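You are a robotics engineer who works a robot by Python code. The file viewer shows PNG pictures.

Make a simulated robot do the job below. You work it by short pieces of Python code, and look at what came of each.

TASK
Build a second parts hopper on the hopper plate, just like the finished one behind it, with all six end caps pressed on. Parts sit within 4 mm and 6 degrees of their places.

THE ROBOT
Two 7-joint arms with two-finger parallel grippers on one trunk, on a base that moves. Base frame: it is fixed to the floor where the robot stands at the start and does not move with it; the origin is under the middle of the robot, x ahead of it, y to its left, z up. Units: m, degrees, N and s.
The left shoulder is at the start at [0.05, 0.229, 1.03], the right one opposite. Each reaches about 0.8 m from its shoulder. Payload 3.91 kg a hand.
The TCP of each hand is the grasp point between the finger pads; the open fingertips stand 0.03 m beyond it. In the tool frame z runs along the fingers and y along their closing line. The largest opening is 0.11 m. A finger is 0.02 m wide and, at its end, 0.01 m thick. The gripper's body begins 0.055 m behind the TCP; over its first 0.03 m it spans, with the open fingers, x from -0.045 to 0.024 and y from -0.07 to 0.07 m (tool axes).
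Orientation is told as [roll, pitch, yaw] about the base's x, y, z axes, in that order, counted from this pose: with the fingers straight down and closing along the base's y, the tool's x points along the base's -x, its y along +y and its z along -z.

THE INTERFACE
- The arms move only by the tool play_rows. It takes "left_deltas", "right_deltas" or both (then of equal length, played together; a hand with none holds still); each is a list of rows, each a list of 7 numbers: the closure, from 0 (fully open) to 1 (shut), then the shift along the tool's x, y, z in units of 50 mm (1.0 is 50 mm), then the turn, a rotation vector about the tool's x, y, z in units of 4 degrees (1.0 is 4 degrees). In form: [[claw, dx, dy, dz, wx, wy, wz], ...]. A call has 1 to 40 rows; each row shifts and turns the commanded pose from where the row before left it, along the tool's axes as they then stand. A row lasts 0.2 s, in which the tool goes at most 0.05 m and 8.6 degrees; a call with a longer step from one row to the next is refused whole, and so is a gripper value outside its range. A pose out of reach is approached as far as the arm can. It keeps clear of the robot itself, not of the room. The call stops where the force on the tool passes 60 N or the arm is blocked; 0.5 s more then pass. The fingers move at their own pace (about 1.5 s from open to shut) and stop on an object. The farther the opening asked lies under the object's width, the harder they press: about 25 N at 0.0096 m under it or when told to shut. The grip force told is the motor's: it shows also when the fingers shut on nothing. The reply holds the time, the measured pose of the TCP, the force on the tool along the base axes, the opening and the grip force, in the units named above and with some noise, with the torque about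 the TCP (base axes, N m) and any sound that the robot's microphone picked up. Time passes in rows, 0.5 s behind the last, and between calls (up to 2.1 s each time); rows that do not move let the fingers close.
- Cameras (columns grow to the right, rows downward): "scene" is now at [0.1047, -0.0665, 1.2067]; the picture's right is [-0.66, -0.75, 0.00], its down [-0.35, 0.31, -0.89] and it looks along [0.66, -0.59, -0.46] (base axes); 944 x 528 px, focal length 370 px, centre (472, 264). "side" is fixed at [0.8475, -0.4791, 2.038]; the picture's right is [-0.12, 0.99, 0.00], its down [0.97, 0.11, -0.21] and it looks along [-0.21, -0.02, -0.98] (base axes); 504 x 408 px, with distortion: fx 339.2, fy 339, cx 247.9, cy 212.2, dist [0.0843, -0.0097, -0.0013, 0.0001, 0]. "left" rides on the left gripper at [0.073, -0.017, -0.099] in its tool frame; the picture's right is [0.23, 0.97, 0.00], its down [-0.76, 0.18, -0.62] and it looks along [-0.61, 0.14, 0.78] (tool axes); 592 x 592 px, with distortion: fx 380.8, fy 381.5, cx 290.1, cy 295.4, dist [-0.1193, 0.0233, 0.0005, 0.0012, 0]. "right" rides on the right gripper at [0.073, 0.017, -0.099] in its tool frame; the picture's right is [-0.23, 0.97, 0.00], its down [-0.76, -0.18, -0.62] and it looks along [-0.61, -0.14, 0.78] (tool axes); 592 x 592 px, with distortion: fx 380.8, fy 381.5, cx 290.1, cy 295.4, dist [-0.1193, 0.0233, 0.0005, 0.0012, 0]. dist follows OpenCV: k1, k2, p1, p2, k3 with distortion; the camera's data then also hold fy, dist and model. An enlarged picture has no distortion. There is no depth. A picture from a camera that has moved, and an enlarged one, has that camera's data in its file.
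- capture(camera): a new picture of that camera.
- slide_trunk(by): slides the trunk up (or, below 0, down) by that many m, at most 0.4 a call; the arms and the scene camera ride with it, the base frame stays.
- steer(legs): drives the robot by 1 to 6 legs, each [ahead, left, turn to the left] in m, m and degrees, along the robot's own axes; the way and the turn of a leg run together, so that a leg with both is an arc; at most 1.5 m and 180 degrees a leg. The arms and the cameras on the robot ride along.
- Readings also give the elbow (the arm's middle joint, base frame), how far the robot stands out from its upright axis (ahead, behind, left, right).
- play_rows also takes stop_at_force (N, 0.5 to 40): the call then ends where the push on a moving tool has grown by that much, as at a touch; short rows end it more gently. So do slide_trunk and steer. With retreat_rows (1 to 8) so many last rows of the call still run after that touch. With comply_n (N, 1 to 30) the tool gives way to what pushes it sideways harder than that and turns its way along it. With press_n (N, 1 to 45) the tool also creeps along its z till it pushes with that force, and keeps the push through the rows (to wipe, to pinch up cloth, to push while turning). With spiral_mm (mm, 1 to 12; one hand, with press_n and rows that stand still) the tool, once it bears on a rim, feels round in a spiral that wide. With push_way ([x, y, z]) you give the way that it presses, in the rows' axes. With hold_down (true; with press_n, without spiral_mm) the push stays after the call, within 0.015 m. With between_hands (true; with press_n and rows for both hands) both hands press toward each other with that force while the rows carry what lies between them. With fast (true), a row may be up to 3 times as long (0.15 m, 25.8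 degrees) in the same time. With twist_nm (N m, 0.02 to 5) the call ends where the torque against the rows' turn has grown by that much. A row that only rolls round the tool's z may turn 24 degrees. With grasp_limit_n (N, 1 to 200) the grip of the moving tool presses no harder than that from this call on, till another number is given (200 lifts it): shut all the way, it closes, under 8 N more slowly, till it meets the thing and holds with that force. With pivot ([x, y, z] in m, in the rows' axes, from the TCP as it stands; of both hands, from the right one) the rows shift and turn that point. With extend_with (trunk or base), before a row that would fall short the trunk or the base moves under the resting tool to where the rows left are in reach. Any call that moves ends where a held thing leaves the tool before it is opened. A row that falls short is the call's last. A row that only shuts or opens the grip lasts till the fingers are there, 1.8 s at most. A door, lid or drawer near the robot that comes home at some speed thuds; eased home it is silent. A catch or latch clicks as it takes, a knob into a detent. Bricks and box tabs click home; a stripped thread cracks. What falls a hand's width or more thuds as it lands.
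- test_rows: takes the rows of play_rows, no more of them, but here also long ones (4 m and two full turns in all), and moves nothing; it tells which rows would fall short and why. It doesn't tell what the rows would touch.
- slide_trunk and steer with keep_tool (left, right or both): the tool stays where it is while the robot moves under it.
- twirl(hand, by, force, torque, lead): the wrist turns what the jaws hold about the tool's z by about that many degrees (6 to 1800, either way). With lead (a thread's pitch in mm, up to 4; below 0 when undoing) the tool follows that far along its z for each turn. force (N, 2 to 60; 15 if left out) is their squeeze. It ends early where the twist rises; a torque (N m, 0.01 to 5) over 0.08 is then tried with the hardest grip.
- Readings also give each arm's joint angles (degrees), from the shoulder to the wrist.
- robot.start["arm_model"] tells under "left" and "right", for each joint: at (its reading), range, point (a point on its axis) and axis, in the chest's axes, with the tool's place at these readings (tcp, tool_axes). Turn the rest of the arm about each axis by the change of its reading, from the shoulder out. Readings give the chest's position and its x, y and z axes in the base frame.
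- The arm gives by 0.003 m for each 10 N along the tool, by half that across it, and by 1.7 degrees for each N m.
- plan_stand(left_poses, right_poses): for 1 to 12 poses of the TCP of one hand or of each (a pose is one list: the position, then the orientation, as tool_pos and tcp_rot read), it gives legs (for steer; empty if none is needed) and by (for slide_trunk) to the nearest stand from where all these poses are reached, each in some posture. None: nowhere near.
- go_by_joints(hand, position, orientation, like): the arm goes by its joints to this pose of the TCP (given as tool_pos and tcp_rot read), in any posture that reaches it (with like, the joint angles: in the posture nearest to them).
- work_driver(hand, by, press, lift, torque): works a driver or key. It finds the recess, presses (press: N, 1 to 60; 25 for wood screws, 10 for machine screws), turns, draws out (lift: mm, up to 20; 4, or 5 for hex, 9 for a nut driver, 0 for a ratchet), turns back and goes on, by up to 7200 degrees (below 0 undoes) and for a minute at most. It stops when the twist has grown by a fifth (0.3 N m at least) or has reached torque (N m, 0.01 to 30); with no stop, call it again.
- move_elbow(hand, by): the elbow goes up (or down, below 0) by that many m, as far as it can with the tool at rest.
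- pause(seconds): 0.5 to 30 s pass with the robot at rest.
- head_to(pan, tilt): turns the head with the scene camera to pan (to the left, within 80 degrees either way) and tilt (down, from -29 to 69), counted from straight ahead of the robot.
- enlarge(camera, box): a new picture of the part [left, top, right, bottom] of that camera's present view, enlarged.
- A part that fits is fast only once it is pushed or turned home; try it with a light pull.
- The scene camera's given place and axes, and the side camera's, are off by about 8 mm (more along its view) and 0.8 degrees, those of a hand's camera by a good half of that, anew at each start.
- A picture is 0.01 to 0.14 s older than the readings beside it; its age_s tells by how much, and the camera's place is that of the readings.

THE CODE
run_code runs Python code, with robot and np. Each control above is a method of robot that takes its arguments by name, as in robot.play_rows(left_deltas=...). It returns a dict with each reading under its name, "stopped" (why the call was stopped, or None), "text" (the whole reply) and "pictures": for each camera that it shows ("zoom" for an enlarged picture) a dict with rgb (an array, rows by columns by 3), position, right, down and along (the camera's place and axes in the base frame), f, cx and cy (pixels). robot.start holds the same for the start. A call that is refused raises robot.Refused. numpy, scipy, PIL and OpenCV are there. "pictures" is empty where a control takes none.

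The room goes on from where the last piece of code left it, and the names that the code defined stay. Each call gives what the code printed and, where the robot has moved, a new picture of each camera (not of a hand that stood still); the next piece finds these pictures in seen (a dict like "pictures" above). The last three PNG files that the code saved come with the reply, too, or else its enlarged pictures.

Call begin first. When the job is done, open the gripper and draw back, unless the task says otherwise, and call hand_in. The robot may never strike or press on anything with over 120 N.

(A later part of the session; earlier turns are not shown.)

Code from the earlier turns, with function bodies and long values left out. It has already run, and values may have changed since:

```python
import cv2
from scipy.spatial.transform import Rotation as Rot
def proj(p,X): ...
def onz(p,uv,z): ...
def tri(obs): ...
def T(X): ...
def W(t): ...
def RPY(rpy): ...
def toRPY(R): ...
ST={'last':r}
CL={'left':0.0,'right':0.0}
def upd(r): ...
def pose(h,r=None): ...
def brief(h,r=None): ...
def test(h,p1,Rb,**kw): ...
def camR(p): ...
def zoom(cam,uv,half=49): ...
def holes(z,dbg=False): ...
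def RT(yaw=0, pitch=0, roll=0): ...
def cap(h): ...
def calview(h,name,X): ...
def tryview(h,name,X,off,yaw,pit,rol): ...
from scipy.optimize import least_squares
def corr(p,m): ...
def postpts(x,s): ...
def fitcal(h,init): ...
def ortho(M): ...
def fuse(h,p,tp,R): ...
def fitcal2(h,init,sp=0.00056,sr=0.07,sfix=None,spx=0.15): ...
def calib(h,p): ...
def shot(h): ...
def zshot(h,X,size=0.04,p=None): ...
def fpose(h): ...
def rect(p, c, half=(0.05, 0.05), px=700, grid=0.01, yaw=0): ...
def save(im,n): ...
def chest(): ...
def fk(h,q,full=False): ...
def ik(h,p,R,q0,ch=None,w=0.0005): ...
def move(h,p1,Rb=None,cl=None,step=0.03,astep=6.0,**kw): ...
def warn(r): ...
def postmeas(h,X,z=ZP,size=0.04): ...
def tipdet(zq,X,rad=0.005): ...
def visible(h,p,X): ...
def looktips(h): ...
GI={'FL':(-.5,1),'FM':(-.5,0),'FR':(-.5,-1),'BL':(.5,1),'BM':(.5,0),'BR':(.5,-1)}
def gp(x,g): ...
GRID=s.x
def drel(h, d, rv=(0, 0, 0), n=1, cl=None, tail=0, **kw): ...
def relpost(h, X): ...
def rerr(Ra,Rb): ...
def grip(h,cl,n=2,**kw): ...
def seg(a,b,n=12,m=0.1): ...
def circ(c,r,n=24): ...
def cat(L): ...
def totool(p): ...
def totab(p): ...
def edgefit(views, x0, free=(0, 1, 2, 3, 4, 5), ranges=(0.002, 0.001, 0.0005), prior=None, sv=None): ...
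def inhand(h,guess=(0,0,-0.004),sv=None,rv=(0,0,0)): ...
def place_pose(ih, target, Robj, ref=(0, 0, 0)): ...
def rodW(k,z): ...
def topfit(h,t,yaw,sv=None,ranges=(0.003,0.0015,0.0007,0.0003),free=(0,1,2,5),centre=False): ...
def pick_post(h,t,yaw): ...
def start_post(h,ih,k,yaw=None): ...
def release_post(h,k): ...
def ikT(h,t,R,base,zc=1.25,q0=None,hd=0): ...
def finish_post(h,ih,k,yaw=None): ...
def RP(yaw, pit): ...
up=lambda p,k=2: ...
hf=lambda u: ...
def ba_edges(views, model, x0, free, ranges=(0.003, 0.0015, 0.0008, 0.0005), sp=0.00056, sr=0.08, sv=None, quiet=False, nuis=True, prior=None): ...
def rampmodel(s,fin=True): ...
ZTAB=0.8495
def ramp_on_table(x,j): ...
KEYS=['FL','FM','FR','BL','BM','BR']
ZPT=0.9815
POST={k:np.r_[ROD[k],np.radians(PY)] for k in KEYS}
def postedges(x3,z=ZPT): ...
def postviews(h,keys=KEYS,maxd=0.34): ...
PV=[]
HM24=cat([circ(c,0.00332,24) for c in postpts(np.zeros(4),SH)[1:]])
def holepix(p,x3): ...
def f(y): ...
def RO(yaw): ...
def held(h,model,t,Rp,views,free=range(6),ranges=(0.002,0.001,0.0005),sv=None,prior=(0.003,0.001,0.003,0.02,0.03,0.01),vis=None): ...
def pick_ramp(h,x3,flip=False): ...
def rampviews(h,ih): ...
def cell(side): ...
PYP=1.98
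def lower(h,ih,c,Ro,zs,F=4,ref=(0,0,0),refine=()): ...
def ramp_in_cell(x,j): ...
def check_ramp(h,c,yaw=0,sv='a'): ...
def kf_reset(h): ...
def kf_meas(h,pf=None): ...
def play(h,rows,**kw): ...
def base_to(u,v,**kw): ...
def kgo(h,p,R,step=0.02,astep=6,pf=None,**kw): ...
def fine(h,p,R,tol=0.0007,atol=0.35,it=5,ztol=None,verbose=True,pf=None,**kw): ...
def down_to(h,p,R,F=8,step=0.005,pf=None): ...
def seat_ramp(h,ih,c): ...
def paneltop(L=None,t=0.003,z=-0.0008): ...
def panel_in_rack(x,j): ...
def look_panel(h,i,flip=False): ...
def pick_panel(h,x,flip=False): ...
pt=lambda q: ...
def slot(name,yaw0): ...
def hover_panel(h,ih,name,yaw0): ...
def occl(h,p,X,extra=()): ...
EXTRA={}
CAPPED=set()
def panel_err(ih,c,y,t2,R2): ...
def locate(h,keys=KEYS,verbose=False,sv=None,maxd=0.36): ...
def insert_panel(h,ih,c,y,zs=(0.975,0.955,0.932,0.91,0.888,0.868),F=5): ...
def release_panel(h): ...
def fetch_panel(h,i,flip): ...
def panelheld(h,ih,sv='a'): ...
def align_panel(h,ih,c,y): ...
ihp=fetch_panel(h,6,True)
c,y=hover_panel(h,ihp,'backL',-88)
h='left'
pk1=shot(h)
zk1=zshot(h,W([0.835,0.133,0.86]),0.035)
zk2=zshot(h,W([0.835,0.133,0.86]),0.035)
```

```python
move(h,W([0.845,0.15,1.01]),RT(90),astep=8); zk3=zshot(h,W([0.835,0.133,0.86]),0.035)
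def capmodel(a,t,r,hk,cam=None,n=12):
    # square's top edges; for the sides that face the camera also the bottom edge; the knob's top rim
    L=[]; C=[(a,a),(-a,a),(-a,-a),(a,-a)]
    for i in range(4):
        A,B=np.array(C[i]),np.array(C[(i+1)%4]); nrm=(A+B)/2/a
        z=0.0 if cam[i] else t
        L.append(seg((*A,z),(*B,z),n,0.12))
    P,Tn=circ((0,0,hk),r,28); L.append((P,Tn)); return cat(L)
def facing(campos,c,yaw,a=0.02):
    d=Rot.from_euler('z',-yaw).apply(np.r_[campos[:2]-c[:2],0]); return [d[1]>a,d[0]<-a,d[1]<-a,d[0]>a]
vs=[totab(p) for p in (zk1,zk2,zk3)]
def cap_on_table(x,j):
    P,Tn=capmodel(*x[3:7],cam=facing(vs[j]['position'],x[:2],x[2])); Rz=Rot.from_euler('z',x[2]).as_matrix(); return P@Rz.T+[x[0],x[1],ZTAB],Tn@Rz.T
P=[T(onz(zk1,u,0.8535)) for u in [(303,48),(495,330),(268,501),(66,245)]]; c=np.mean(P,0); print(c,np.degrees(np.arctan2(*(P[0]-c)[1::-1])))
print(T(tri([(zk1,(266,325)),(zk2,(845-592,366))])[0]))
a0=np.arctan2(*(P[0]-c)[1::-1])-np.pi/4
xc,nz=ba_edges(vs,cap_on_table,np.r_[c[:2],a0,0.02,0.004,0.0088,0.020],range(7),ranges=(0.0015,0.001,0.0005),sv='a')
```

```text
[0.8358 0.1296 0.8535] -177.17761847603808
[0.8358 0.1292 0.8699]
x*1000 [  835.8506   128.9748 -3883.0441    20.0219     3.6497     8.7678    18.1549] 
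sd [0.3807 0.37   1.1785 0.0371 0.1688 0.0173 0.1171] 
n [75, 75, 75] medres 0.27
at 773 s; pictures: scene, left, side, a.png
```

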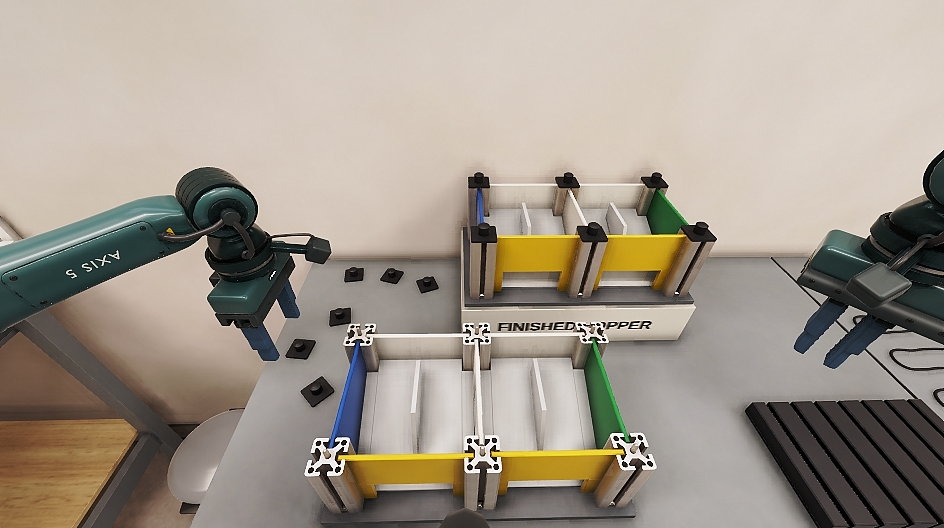

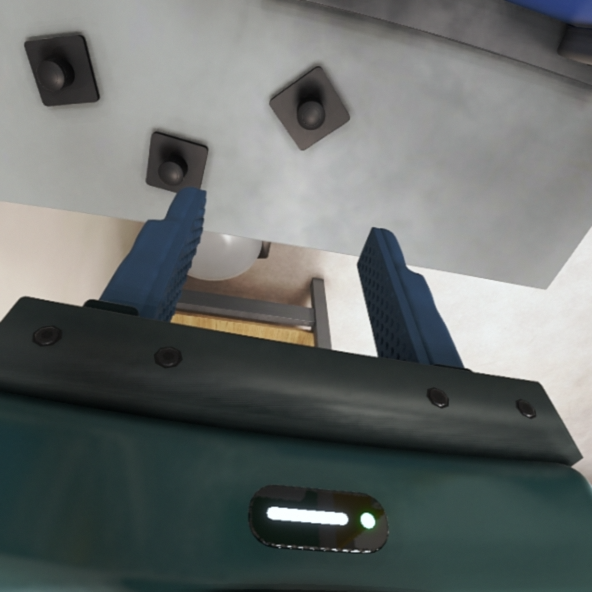

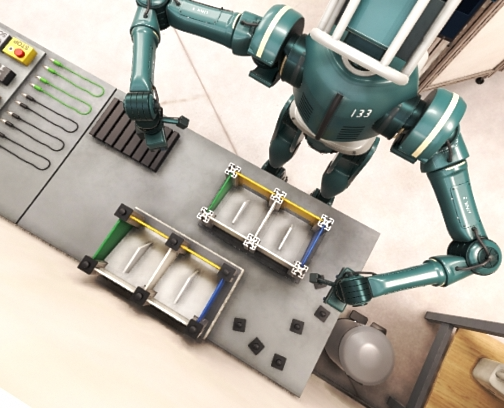

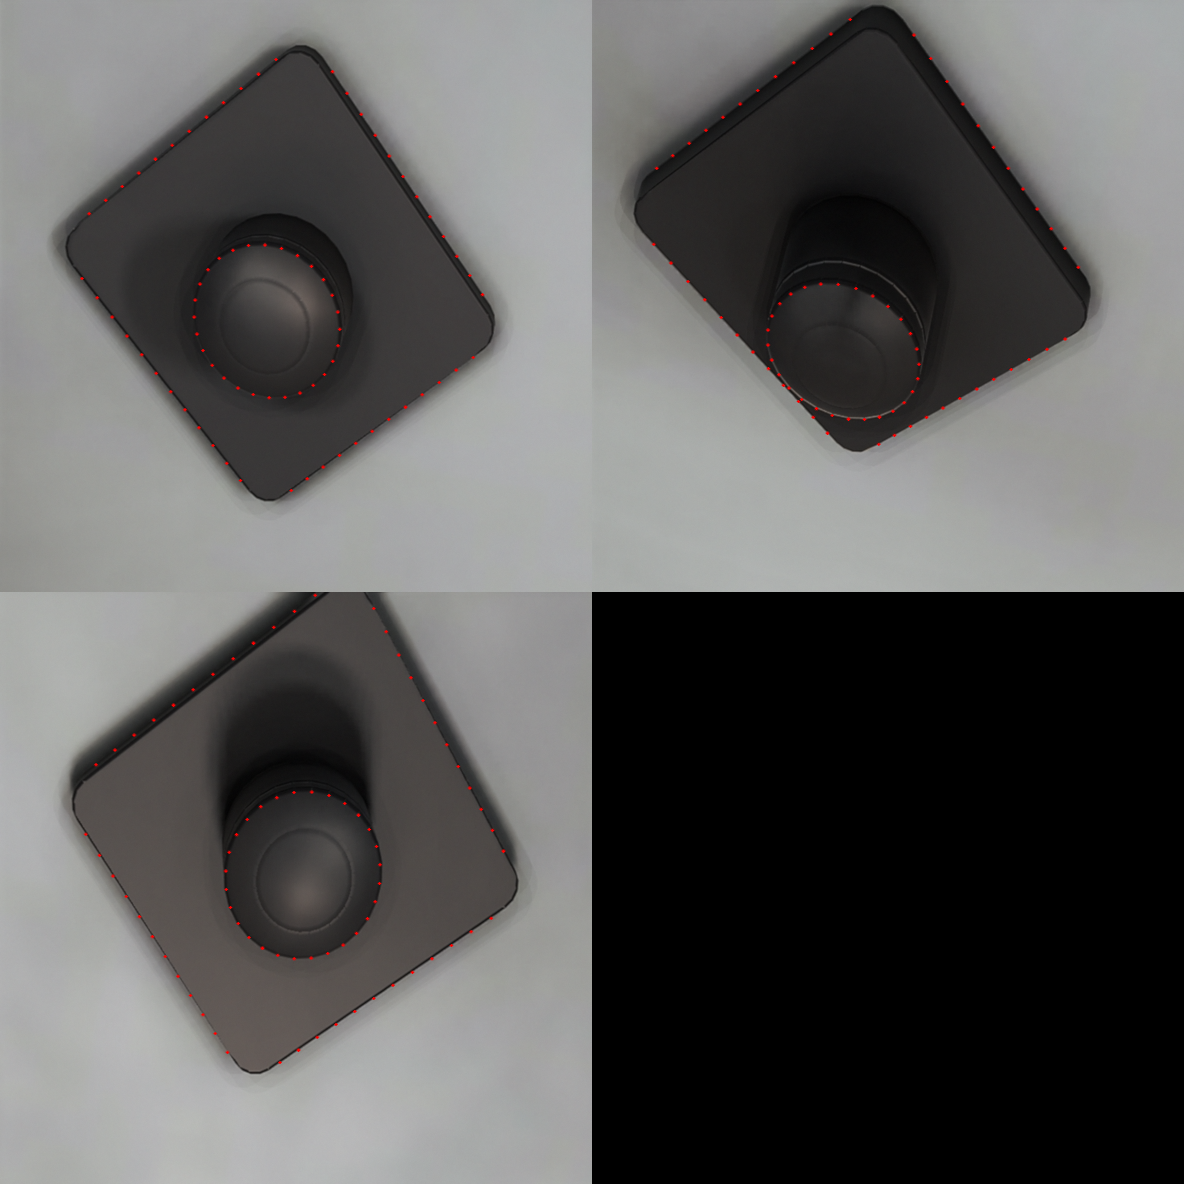

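```python
CS=xc[3:7].copy(); CS[1]=0.0038
move(h,W([0.82,0.17,1.08]),RT(90))
move('right',W([0.76,-0.42,1.12]),RT(-45))
base_to(0.385,-0.21)
move(h,W([0.82,0.12,1.08]),RT(180),astep=8); move(h,W([0.835,0.135,1.05]),RT(270),astep=8); brief(h)
def look_cap(h,c,yaw,sv='b',z0=ZTAB,free=(0,1,2)):
    global vs
    zq=totab(zshot(h,W([c[0],c[1],z0+0.008]),0.04)); 
    if yaw is None:
        g=cv2.GaussianBlur(cv2.cvtColor(np.ascontiguousarray(zq['rgb']),cv2.COLOR_RGB2GRAY),(5,5),0).astype(np.float32); best=[]
        for a in np.radians(np.arange(0,90,2)):
            Rz=Rot.from_euler('z',a).as_matrix(); P,Tn=capmodel(*CS,cam=facing(zq['position'],np.array(c),a)); P=P[:48]@Rz.T; Tn=Tn[:48]@Rz.T; N=np.cross(Tn,[0,0,1])
            for du in np.arange(-0.006,0.0061,0.0015):
                for dv in np.arange(-0.006,0.0061,0.0015):
                    o=np.array([c[0]+du,c[1]+dv,z0]); s=lambda X:cv2.remap(g,*[k[None].astype(np.float32) for k in proj(zq,X).T],cv2.INTER_LINEAR,borderMode=cv2.BORDER_REPLICATE)[0]
                    best.append(((s(P+o+N*0.0012)-s(P+o-N*0.0012)).mean(),a,o[0],o[1]))
        _,a,cu,cv_=max(best); c=(cu,cv_); yaw=np.degrees(a)
    def md(x,j):
        P,Tn=capmodel(*CS,cam=facing(zq['position'],x[:2],x[2])); Rz=Rot.from_euler('z',x[2]).as_matrix(); return P@Rz.T+[x[0],x[1],x[3]],Tn@Rz.T
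    x,_=ba_edges([zq],md,np.r_[c,np.radians(yaw),z0],free,ranges=(0.002,0.001,0.0005),nuis=False,quiet=True,sv=sv)
    print('cap',x[:2],'yaw',np.degrees(x[2]).round(2),'z',x[3].round(4)); return x
x1=look_cap(h,xc[:2],47.5)
def capheld(h,ih,sv='a'):
    p=shot(h); tm,Rm=p['tool']; v=totool(zshot(h,tm+Rm@(ih[0]+ih[1]@[0,0,0.006]),0.036,p))
    cam=ih[1].T@(v['position']-ih[0]); P,Tn=capmodel(*CS,cam=facing(cam,np.zeros(2),0),n=20)
    Xt=P@ih[1].T+ih[0]
    w=ST['last'][h+'_gripper_width']/2; c=v['position']; d=Xt-c; hid=np.zeros(len(P),bool)
    for lo,hi in [((-0.0115,w,-0.06),(0.0115,w+0.013,0.031)),((-0.0115,-w-0.013,-0.06),(0.0115,-w,0.031)),((-0.012,w,-0.06),(0.012,w+0.02,0.012)),((-0.012,-w-0.02,-0.06),(0.012,-w,0.012))]:
        t1=(np.array(lo)-c)/d; t2=(np.array(hi)-c)/d; a=np.minimum(t1,t2).max(1); b=np.maximum(t1,t2).min(1); hid|=(a<b)&(a<0.99)
    for i in range(80):
        q=P[i]+(cam-P[i])*np.linspace(0,0.2,30)[:,None]; hid[i]|=((np.hypot(q[:,0],q[:,1])<0.0098)&(q[:,2]<0.02)).any()
    P,Tn=P[~hid],Tn[~hid]
    def md(x,j):
        Rr=Rot.from_rotvec(x[3:]).as_matrix()@ih[1]; return P@Rr.T+x[:3],Tn@Rr.T
    x,_=ba_edges([v],md,np.r_[ih[0],0,0,0],range(6),ranges=(0.0018,0.001,0.0005),nuis=False,quiet=True,sv=sv,prior=(0.002,0.0003,0.0005,0.003,0.01,0.05))
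    print('cap in tool',x[:3]*1000,'shift',(x[:3]-ih[0])*1000,'turn',np.degrees(x[3:])); return x[:3],Rot.from_rotvec(x[3:]).as_matrix()@ih[1]
def pick_cap(h,x,Rg,gap=0.0012):
    O=W([x[0],x[1],ZTAB]); Ro=RO(np.degrees(x[2])); s=abs(Rg[2,0])
    pg=O+[0,0,0.004+gap+0.010*s]-0.03*Rg[:,2]
    hz=Rg[:,2].copy(); hz[2]=0; pg=pg+hz*0.007
    move(h,pg+[0,0,0.07],Rg,cl=0.68,step=0.02,stop_at_force=8); grip(h,0.68,1)
    fine(h,pg+[0,0,0.025],Rg,tol=0.0008,atol=0.4,it=3,stop_at_force=8)
    r=down_to(h,pg,Rg,F=4,step=0.005)
    tm,Rm=fine(h,pg,Rg,tol=0.0008,atol=0.4,ztol=0.0008,it=3,stop_at_force=4)
    grip(h,1.0); brief(h)
    t=Rm.T@(O-tm); t[1]=0; Rp=Rm.T@Ro
    drel(h,(0,0,0.03),n=4)
    return capheld(h,(t,Rp))
ihc=pick_cap(h,x1,RT(270))
```

```text
base [ 0.3847 -0.2119  1.2582] [0.258, -0.3607, -25.5]
left T [0.835  0.1336 1.0491] rpy [-0.3, -0.1, -115.7] F [0.6, -0.1, -0.1] w 0.0657 gf 0.0 stop: None J [66.2, 63.5, -62.4, 101.3, -98.9, 97.9, 124.5]
cap [0.8355 0.1274] yaw 47.55 z 0.8495
fine left [[1.2, 0.3, -45.4, 0.34], [-1.3, -0.8, -1.4, 0.36], [-1.3, -0.7, -1.2, 0.37], [-0.5, 0.4, 0.1, 0.37]]
at [0.8361 0.1269 0.8853] err [-0.6  0.6 -0.6] 0.36 F [ 0.2 -0.2  0.6] M [0.   0.   0.03] 
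fine left [[-0.6, 0.6, -0.6, 0.36]]
left T [0.8354 0.126  0.8852] rpy [-0.2, -0.1, -115.9] F [0.0, -0.4, -0.3] w 0.0167 gf 24.8 stop: None J [50.7, 57.3, -69.1, 91.5, -110.7, 77.9, 122.4]
cap in tool [ 1.6202  0.1789 35.6482] shift [ 0.984   0.1789 -0.1254] turn [0.1128 0.0333 0.0937]
at 795 s; pictures: scene, right, left, side, b.png, a.png
```

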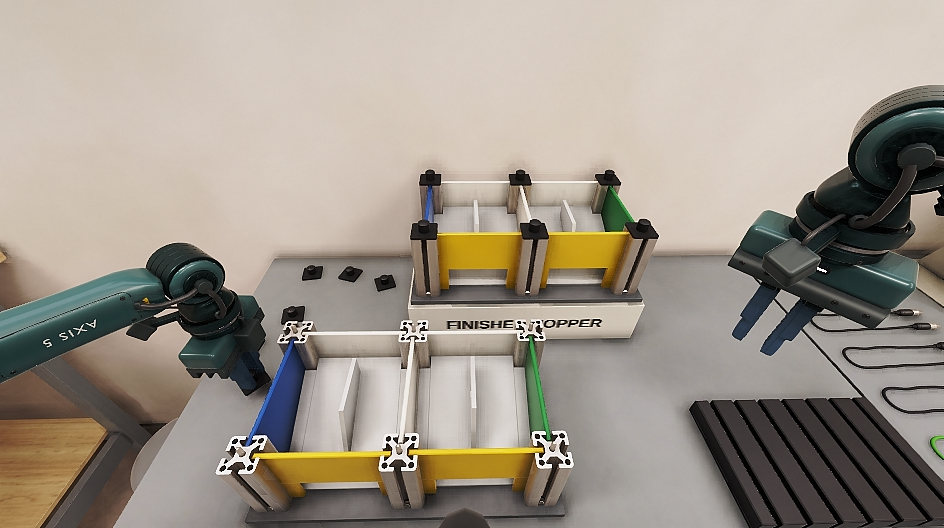

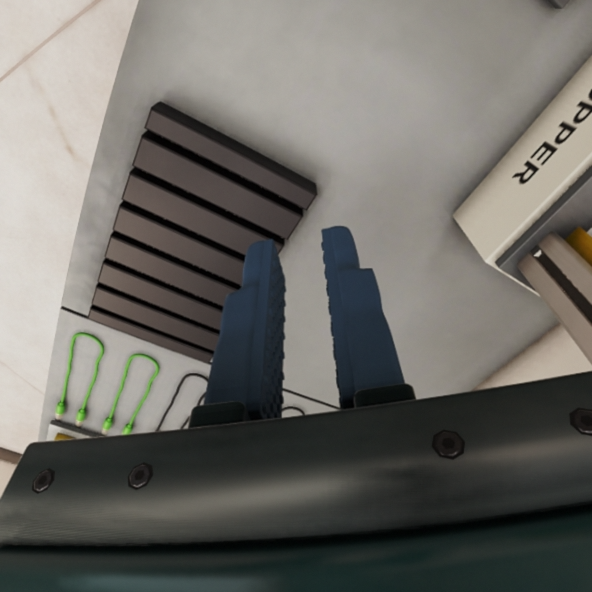

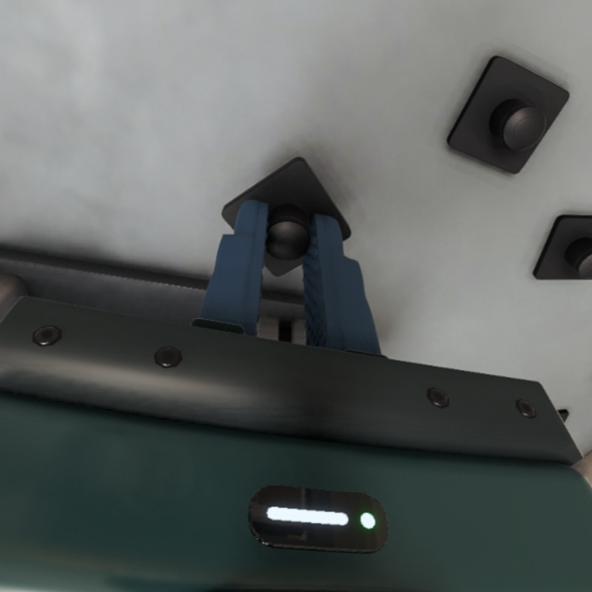

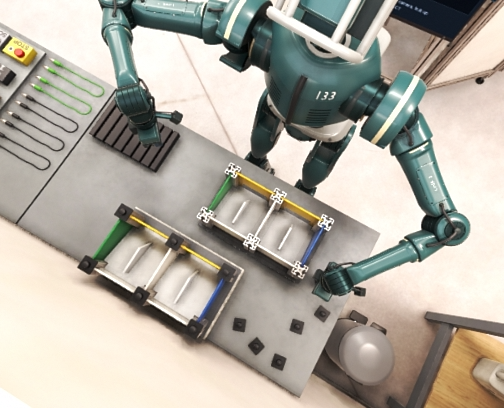

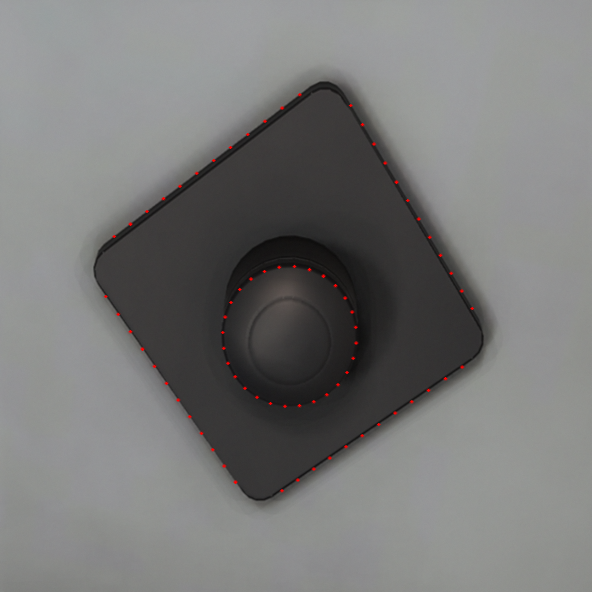

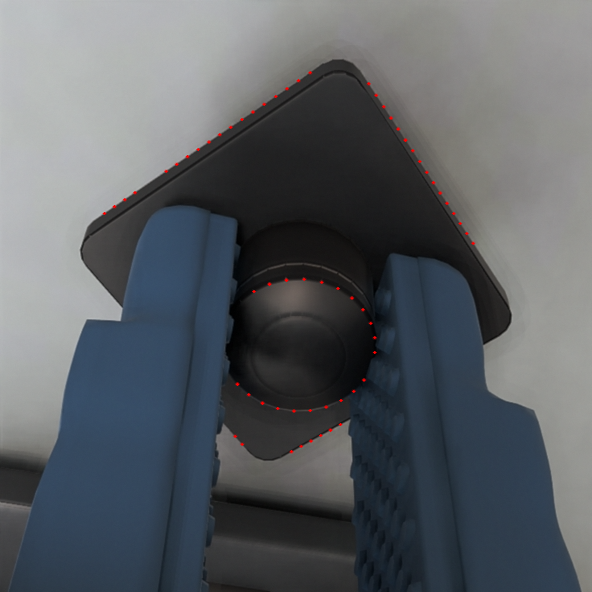

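```python
offs={k:[] for k in KEYS}
for v in PV:
    for k,p in v:
        x,e,fr=edgefit([(p,HM24)],np.r_[POST[k][:2],ZPT,0,0,POST[k][2]],free=(0,1,2,5),ranges=(0.0025,0.0015,0.0007,0.0003))
        X=x[:3]+[0,0,0.015]; d=tipdet(p,X,rad=0.002)
        if d is not None and 1.5<d[1]<6: offs[k].append(onz(p,d[0],X[2])[:2]-x[:2])
for k in KEYS: print(k,np.round(np.array(offs[k])*1000,2).tolist())
est={k:POST[k][:2]+np.median(offs[k],0) for k in KEYS if offs[k]}
s=least_squares(lambda x:np.concatenate([gp(x,GI[k])-est[k] for k in est]),GRID); print(s.x,np.degrees(s.x[3]),s.fun*1000)
ROD2={k:gp(s.x,GI[k]) for k in KEYS}; print(ROD2)
def cap_target(ih,k,handyaw):
    # cap orientation (a multiple of 90 from the plate's) that puts the hand nearest to handyaw
    best=min(range(-4,5),key=lambda n:rerr(RO(PYP+90*n)@ih[1].T,RT(handyaw)))
    return RO(PYP+90*best)
def hover_cap(h,ih,k,handyaw):
    Ro=cap_target(ih,k,handyaw); EXTRA[h]=[((-0.03,-0.03,0.03),(0.03,0.03,0.037))]
    p,R=place_pose(ih,W([*ROD2[k],1.02]),Ro); move(h,p,R,step=0.025); brief(h)
    fine(h,p,R,tol=0.001,it=2)
    p,R=place_pose(ih,W([*ROD2[k],0.9995]),Ro); down_to(h,p,R,F=4,pf=locate)
    fine(h,p,R,tol=0.0006,atol=0.35,pf=locate,stop_at_force=4); t2,R2=locate(h,verbose=True)
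    print('cap off mm',(T(t2+R2@ih[0])-np.r_[ROD2[k],0.9965])*1000); return Ro
p0,_=pose(h); move(h,[p0[0],p0[1],1.07],step=0.025)
move(h,W([0.80,0.08,1.07]),RT(160),astep=7); move(h,W([0.79,-0.05,1.07]),RT(45),astep=7); move(h,W([0.81,-0.27,1.07]),RT(45))
Ro=hover_cap(h,ihc,'BR',45)
save(up(zshot(h,W([*ROD2['BR'],0.99]),0.04)),'a')
```

```text
FL [[-0.36, -0.47], [0.36, 0.2]]
FM []
FR [[0.13, 0.25]]
BL [[0.76, 0.15]]
BM []
BR [[0.5, -0.05]]
[ 0.7719 -0.1331  0.1698  0.0339] 1.9441646197984297 [ 0.5429  0.4143  0.4504 -0.3748 -0.5626  0.0823 -0.4306 -0.1218]
{'FL': array([0.6813, 0.0337]), 'FM': array([ 0.6871, -0.136 ]), 'FR': array([ 0.6929, -0.3057]), 'BL': array([0.851 , 0.0395]), 'BM': array([ 0.8568, -0.1302]), 'BR': array([ 0.8625, -0.2999])}
left T [ 0.8653 -0.2981  1.0541] rpy [0.0, -0.1, 18.4] F [0.0, -1.1, 0.9] w 0.0167 gf 25.1 stop: None J [84.5, -4.4, -82.8, 65.8, -98.2, 94.8, -66.6]
fine left [[-1.1, -0.6, 1.8, 0.4], [-0.0, -0.0, 0.7, 0.21]]
at [ 0.8639 -0.2995  1.035 ] err [-0.2  0.5  0.1] 0.26 F [ 0.2  0.1 -0.7] M [ 0.04 -0.01  0.02] 
fine left [[-0.2, 0.5, 0.1, 0.26]]
cap off mm [ 0.0825 -0.4626  2.8872]
at 809 s; pictures: scene, left, side, a.png
```

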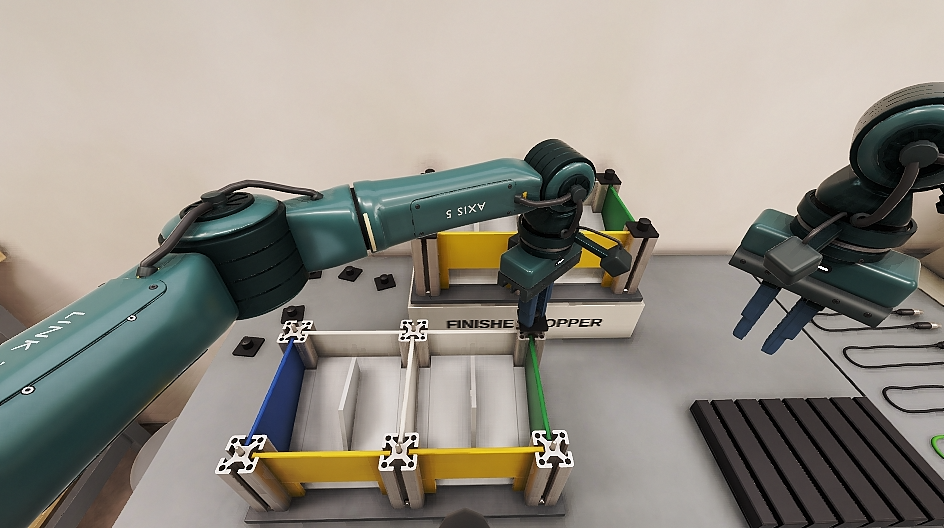

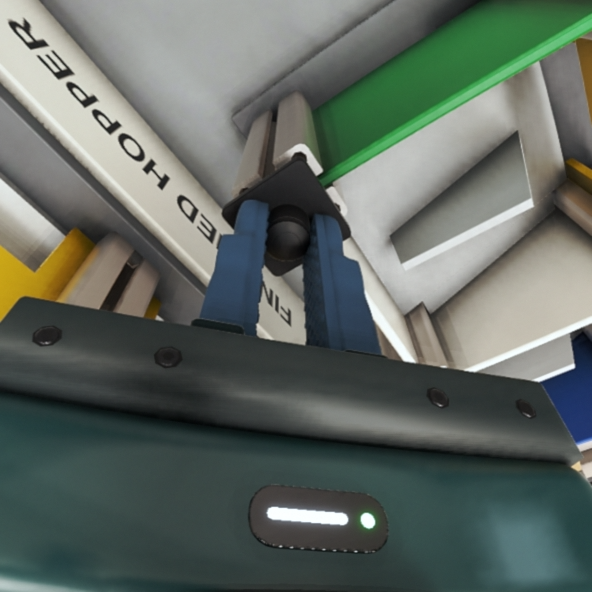

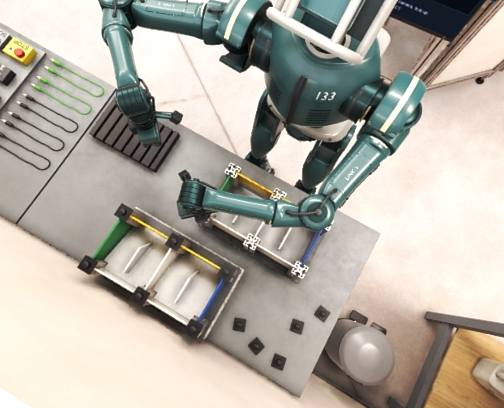

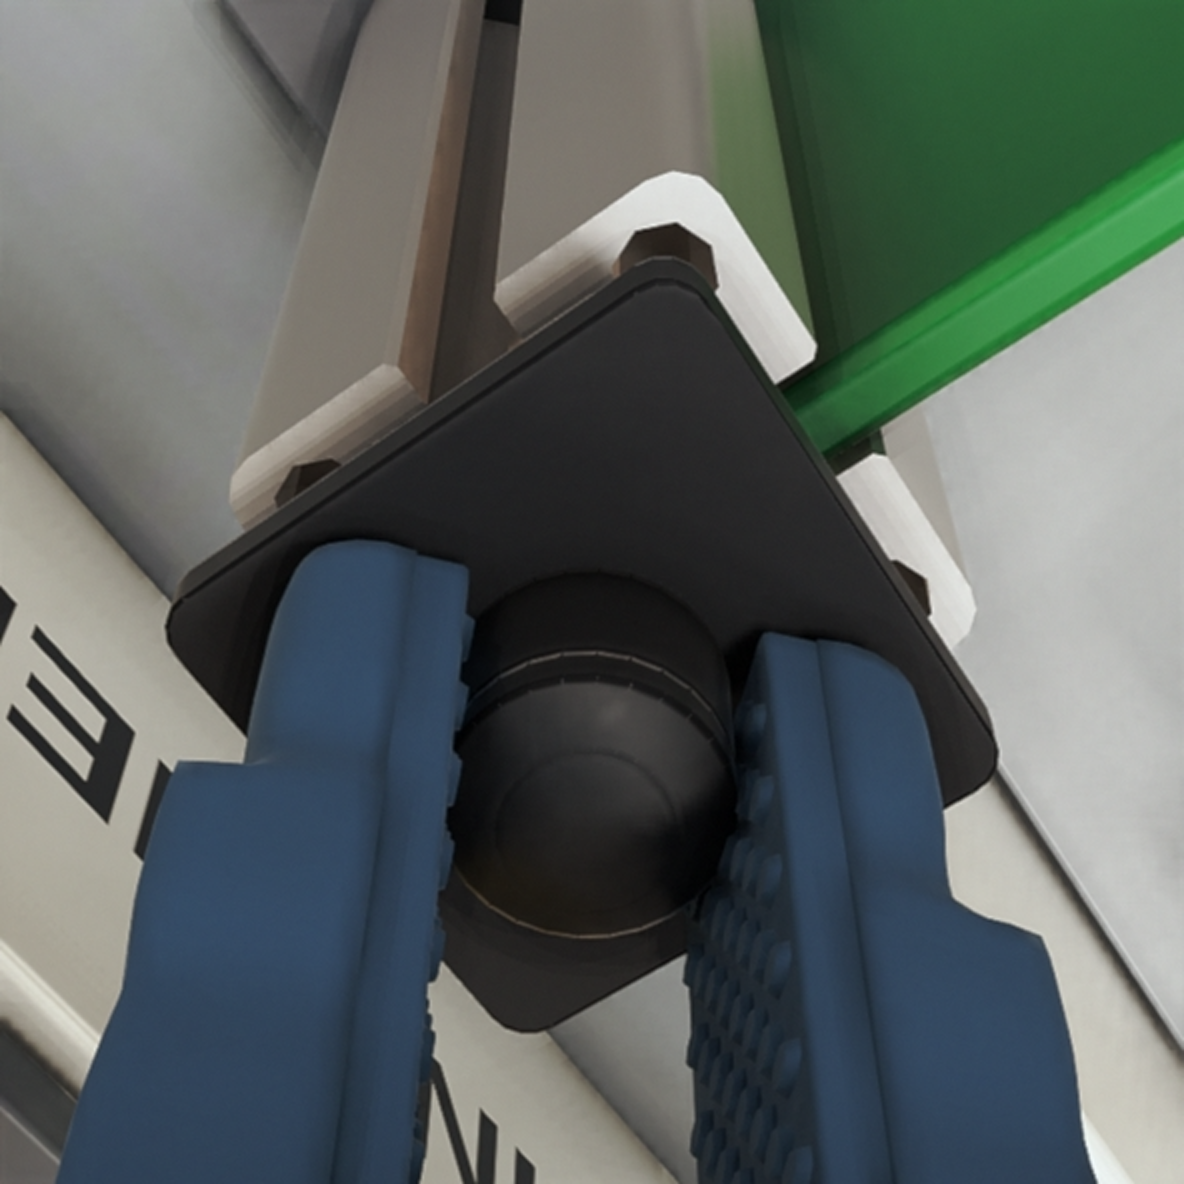

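```python
for z in [0.992,0.987,0.983,0.980]:
    p,R=place_pose(ihc,W([*ROD2['BR'],z]),Ro); r=down_to(h,p,R,F=6,step=0.0015)
    tm,Rm=fpose(h); print('  cap z',(tm+Rm@ihc[0])[2].round(4))
    if r['stopped']: break
```

```text
at [ 0.8643 -0.2993  1.0268] err [-0.6  0.4  0.8] 0.21 F [-0.2  0.  -1.2] M [0.01 0.02 0.01] 
  cap z 0.9912
at [ 0.8636 -0.2996  1.0218] err [0.2 0.6 0.9] 0.4 F [-0.6 -0.4 -0.5] M [ 0.   -0.01  0.02] 
  cap z 0.9861
at [ 0.8636 -0.299   1.0186] err [0.1 0.1 0.1] 0.38 F [ 0.5 -0.8  0.7] M [-0.02  0.    0.  ] 
  cap z 0.9829
at [ 0.8641 -0.2989  1.0175] err [-0.4 -0.  -1.9] 0.34 F [ 0.7 -0.6  4.6] M [ 0.06 -0.01 -0.06] 
  cap z 0.9819
at 814 s; pictures: scene, left, side
```

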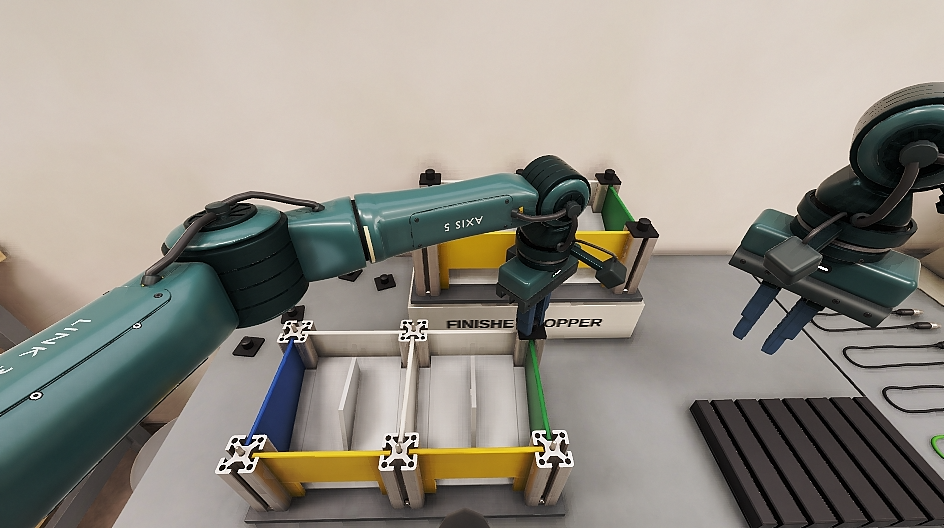

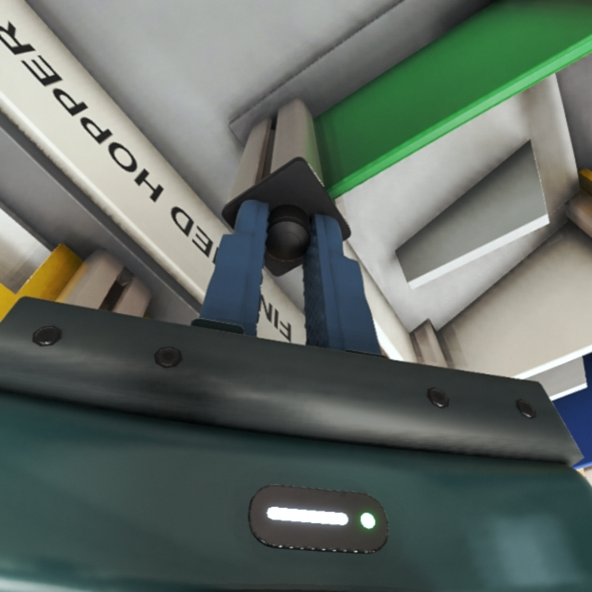

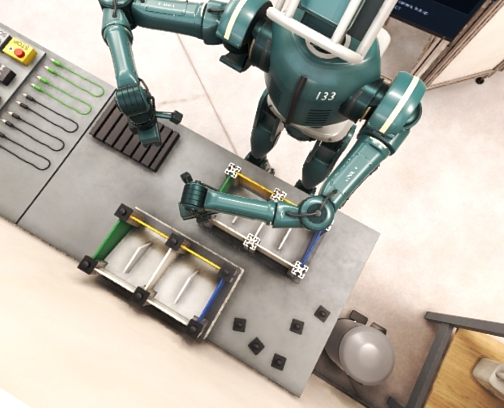

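```python
def press(h,N,n=8):
    r=play(h,[[CL[h],0,0,0,0,0,0]]*n,press_n=N); warn(r); tm,Rm=fpose(h); print('press',N,T(tm),'F',T(r[h+'_contact_force'])); return r
for N in (15,25):
    r=press(h,N)
save(up(zshot(h,W([*ROD2['BR'],0.985]),0.04)),'b')
ih2=capheld(h,ihc)
r=upd(robot.pause(seconds=1.0)); print(r[h+'_contact_force'],T(pose(h)[0]))
```

```text
>> heard: snap
press 15 [ 0.8636 -0.2992  1.0174] F [-0.418   1.5733 15.1   ]
press 25 [ 0.8634 -0.2995  1.0167] F [-0.5695  3.0522 26.6   ]
cap in tool [ 1.5181  0.2041 34.7357] shift [-0.1021  0.0252 -0.9125] turn [-0.026  -0.0911 -0.0782]
[1.1, 1.8, 24.1] [ 0.8635 -0.2996  1.0165]
at 818 s; pictures: scene, side, b.png, a.png
```

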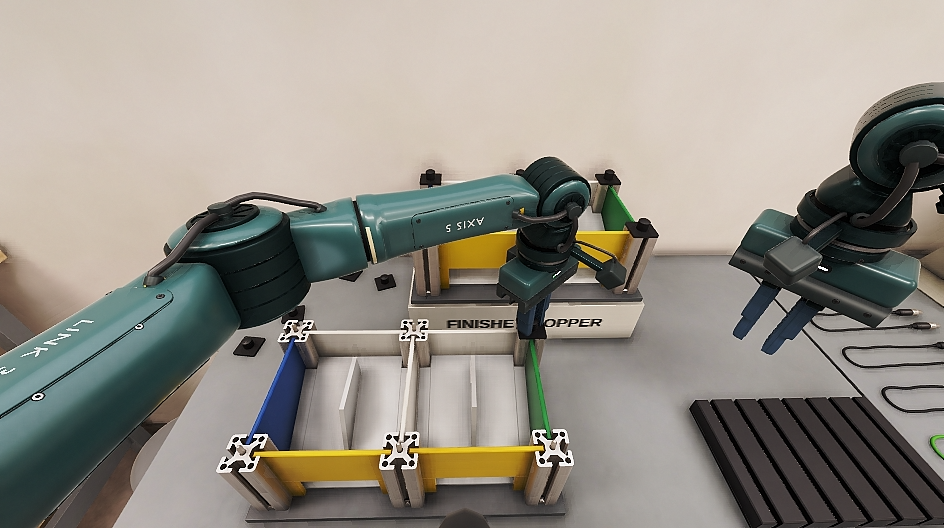

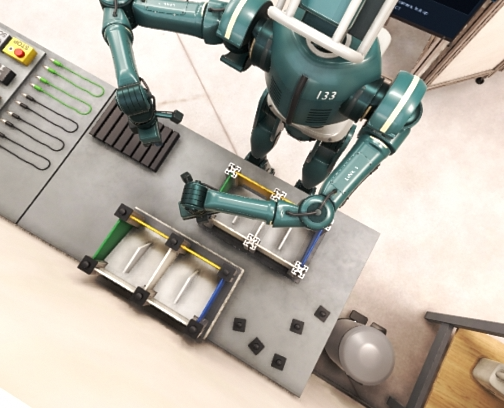

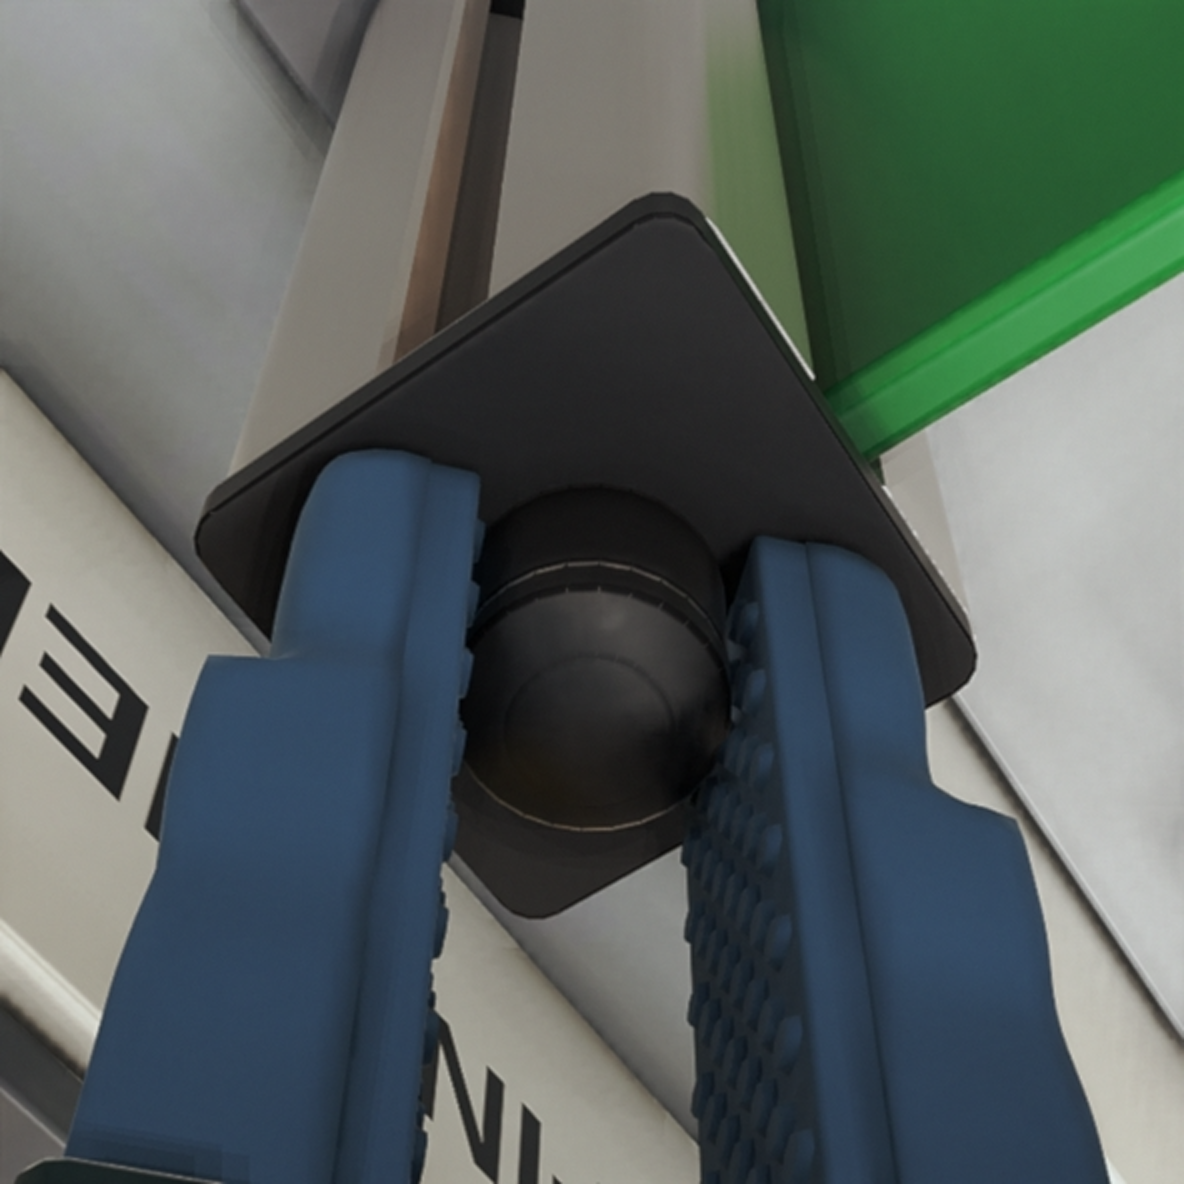

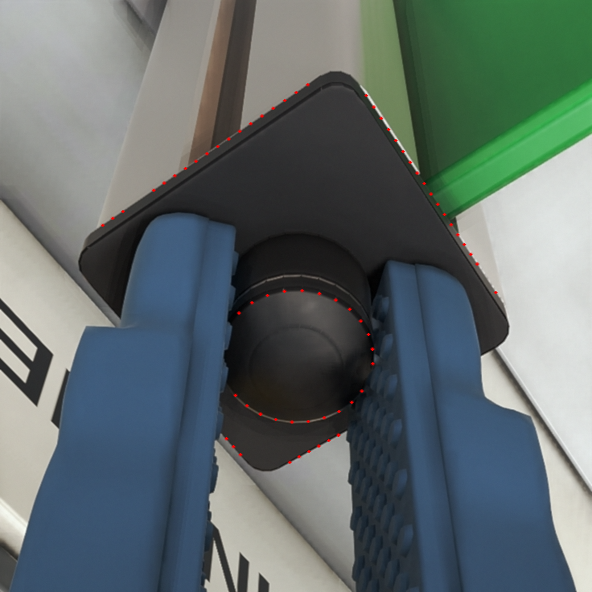

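```python
def pulltest(h,N=2.5):
    log=[]; z0=fpose(h)[0][2]
    for i in range(14):
        F=ST['last'][h+'_contact_force'][2]
        if F<-N: break
        d=max(0.001,min(0.004,(F+0.5)*0.0003*0.7))
        r=drel(h,(0,0,d),tail=3); log.append((r[h+'_contact_force'][2],round((fpose(h)[0][2]-z0)*1000,1)))
        if log[-1][1]>3: break
    print('pull (N, mm):',str(log).replace('np.float64',''))
    return log
def release_cap(h,k):
    drel(h,(0,0,-0.001)); grip(h,0.68); EXTRA.pop(h,None); CAPPED.add(k); drel(h,(0,0,0.06),n=4)
log=pulltest(h)
release_cap(h,'BR')
x=look_cap(h,ROD2['BR'],PYP,z0=ZPT,free=(0,1,2,3))
```

```text
pull (N, mm): [(18.0, (0.1)), (9.4, (0.2)), (5.9, (0.3)), (4.6, (-0.4)), (2.3, (-0.4)), (-2.5, (-0.4)), (-5.6, (-0.4))]
cap [ 0.8624 -0.2997] yaw 2.09 z 0.9817
at 827 s; pictures: scene, left, side, b.png
```

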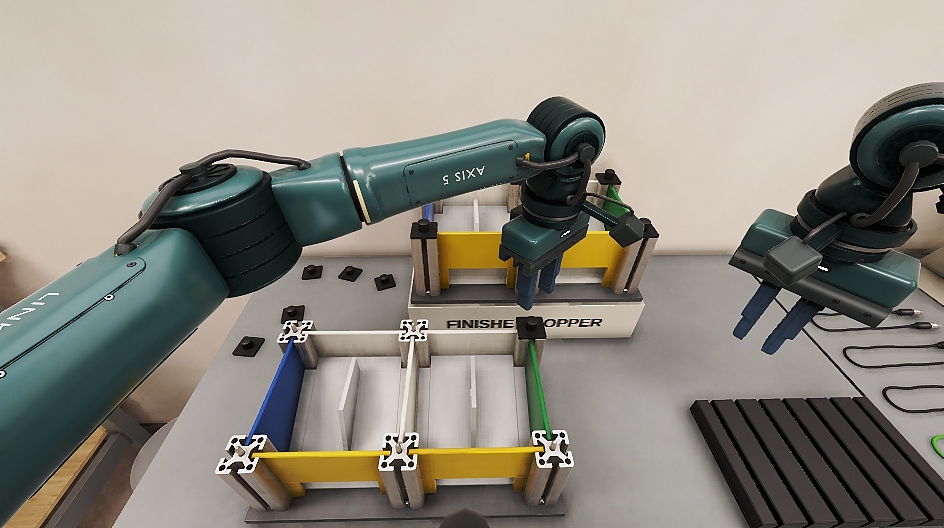

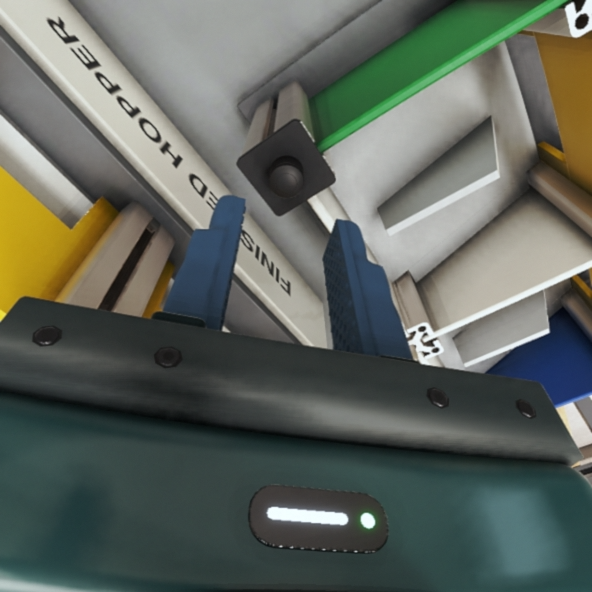

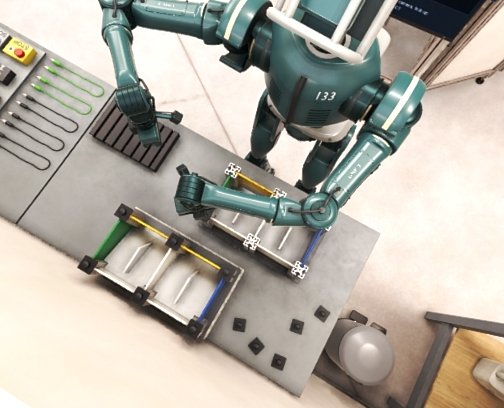

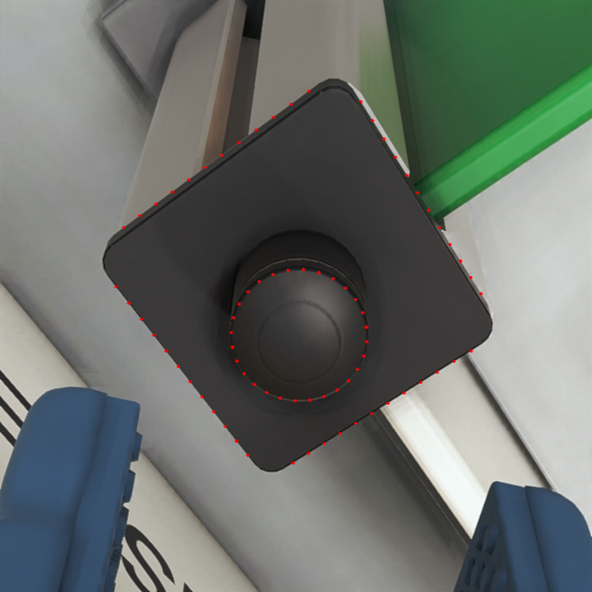

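```python
def seat_cap(h,ih,k,Ro):
    for z in [0.992,0.986,0.9805]:
        p,R=place_pose(ih,W([*ROD2[k],z]),Ro); r=down_to(h,p,R,F=6,step=0.0015)
        if r['stopped']: break
    tm,Rm=fpose(h); zc=(tm+Rm@ih[0])[2]; print('  cap z',zc.round(4))
    if zc>0.9845: return False
    txt=r['text']+press(h,15)['text']+press(h,22,5)['text']
    log=pulltest(h,2.0)
    ok='snap' in txt and log[-1][0]<-2 and log[-1][1]<1.8
    print('snap' in txt,'held',ok)
    if ok:
        release_cap(h,k); look_cap(h,ROD2[k],PYP,z0=ZPT,free=(0,1,2,3))
    return ok
move(h,W([0.80,-0.15,1.08]),RT(60)); move(h,W([0.90,0.19,1.03+0.04]),RT(88)); move(h,W([0.92,0.19,1.00]),RT(88),cl=0.4); brief(h)
x2=look_cap(h,(0.92,0.187),None)
ihc=pick_cap(h,x2,RT(np.degrees(x2[2])+90*np.round((88-np.degrees(x2[2]))/90)))
p0,_=pose(h); move(h,[p0[0],p0[1],1.07],step=0.025)
move(h,W([0.77,-0.10,1.07]),RT(90)); move(h,W([0.75,-0.28,1.07]),RT(90))
Ro=hover_cap(h,ihc,'FR',90)
ok=seat_cap(h,ihc,'FR',Ro)
```

```text
left T [0.9206 0.1898 0.9988] rpy [-0.1, -0.3, 62.6] F [-0.9, 0.0, 0.8] w 0.066 gf 0.1 stop: None J [75.1, 54.0, -76.9, 71.9, -98.8, 88.2, -74.9]
cap [0.9199 0.1865] yaw 84.75 z 0.8495
fine left [[0.8, 1.0, -44.1, 0.22], [-1.1, -0.6, 1.5, 0.22], [-0.1, 0.1, -0.3, 0.16]]
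at [0.9202 0.1866 0.8873] err [-0.4 -0.1 -2.6] 0.19 F [-0.9 -0.6 -0.7] M [-0.   -0.02  0.04] 
fine left [[-0.4, -0.1, -2.6, 0.19], [-0.8, -1.8, -0.3, 0.22], [0.7, -0.0, -0.5, 0.18]]
left T [0.9198 0.1877 0.8847] rpy [0.1, 0.0, 59.1] F [-0.2, 0.3, -0.8] w 0.0171 gf 25.4 stop: None J [64.6, 48.5, -79.3, 62.4, -101.0, 74.9, -81.6]
cap in tool [-0.2238  0.1869 35.6398] shift [-0.1703  0.1869 -0.0248] turn [-0.0315 -0.1477 -0.32  ]
left T [ 0.6911 -0.304   1.0554] rpy [-0.1, 0.0, 65.4] F [-0.1, -0.4, 0.6] w 0.0171 gf 24.9 stop: None J [80.3, -1.7, -83.2, 102.8, -98.1, 99.1, 14.3]
fine left [[1.6, -1.9, 0.5, 0.63], [0.4, 2.2, -0.2, 0.45], [-2.3, -0.6, 0.0, 0.45]]
at [ 0.6945 -0.3059  1.0348] err [-1.4  0.   0.3] 0.44 F [0.3 0.3 0.6] M [ 0.02 -0.01 -0.01] 
fine left [[-1.4, 0.0, 0.3, 0.44], [0.2, -0.2, -0.2, 0.3]]
cap off mm [-0.3054  0.3385  3.2217]
at [ 0.6928 -0.3065  1.0276] err [0.3 0.7 0.1] 0.39 F [ 0.2 -0.  -0.4] M [ 0.02 -0.    0.03] 
at [ 0.6926 -0.3065  1.0222] err [ 0.5  0.6 -0.6] 0.29 F [1.  3.2 1.2] M [ 0.08 -0.01  0.01] 
at [ 0.6926 -0.3069  1.0162] err [ 0.5  1.1 -0.1] 0.34 F [0.8 0.6 1.1] M [ 0.03  0.   -0.01] 
  cap z 0.9806
  >> heard: snap
press 15 [ 0.6932 -0.307   1.0164] F [-0.2723  2.1968 14.7   ]
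press 22 [ 0.6934 -0.3068  1.0158] F [-0.3889  3.1383 21.1   ]
pull (N, mm): [(11.2, (-0.5)), (7.4, (-0.5)), (2.5, (-0.2)), (1.0, (-0.2)), (-2.2, (-0.2))]
True held True
cap [ 0.6936 -0.3055] yaw 1.95 z 0.9822
at 867 s; pictures: scene, left, side, a.png, b.png
```

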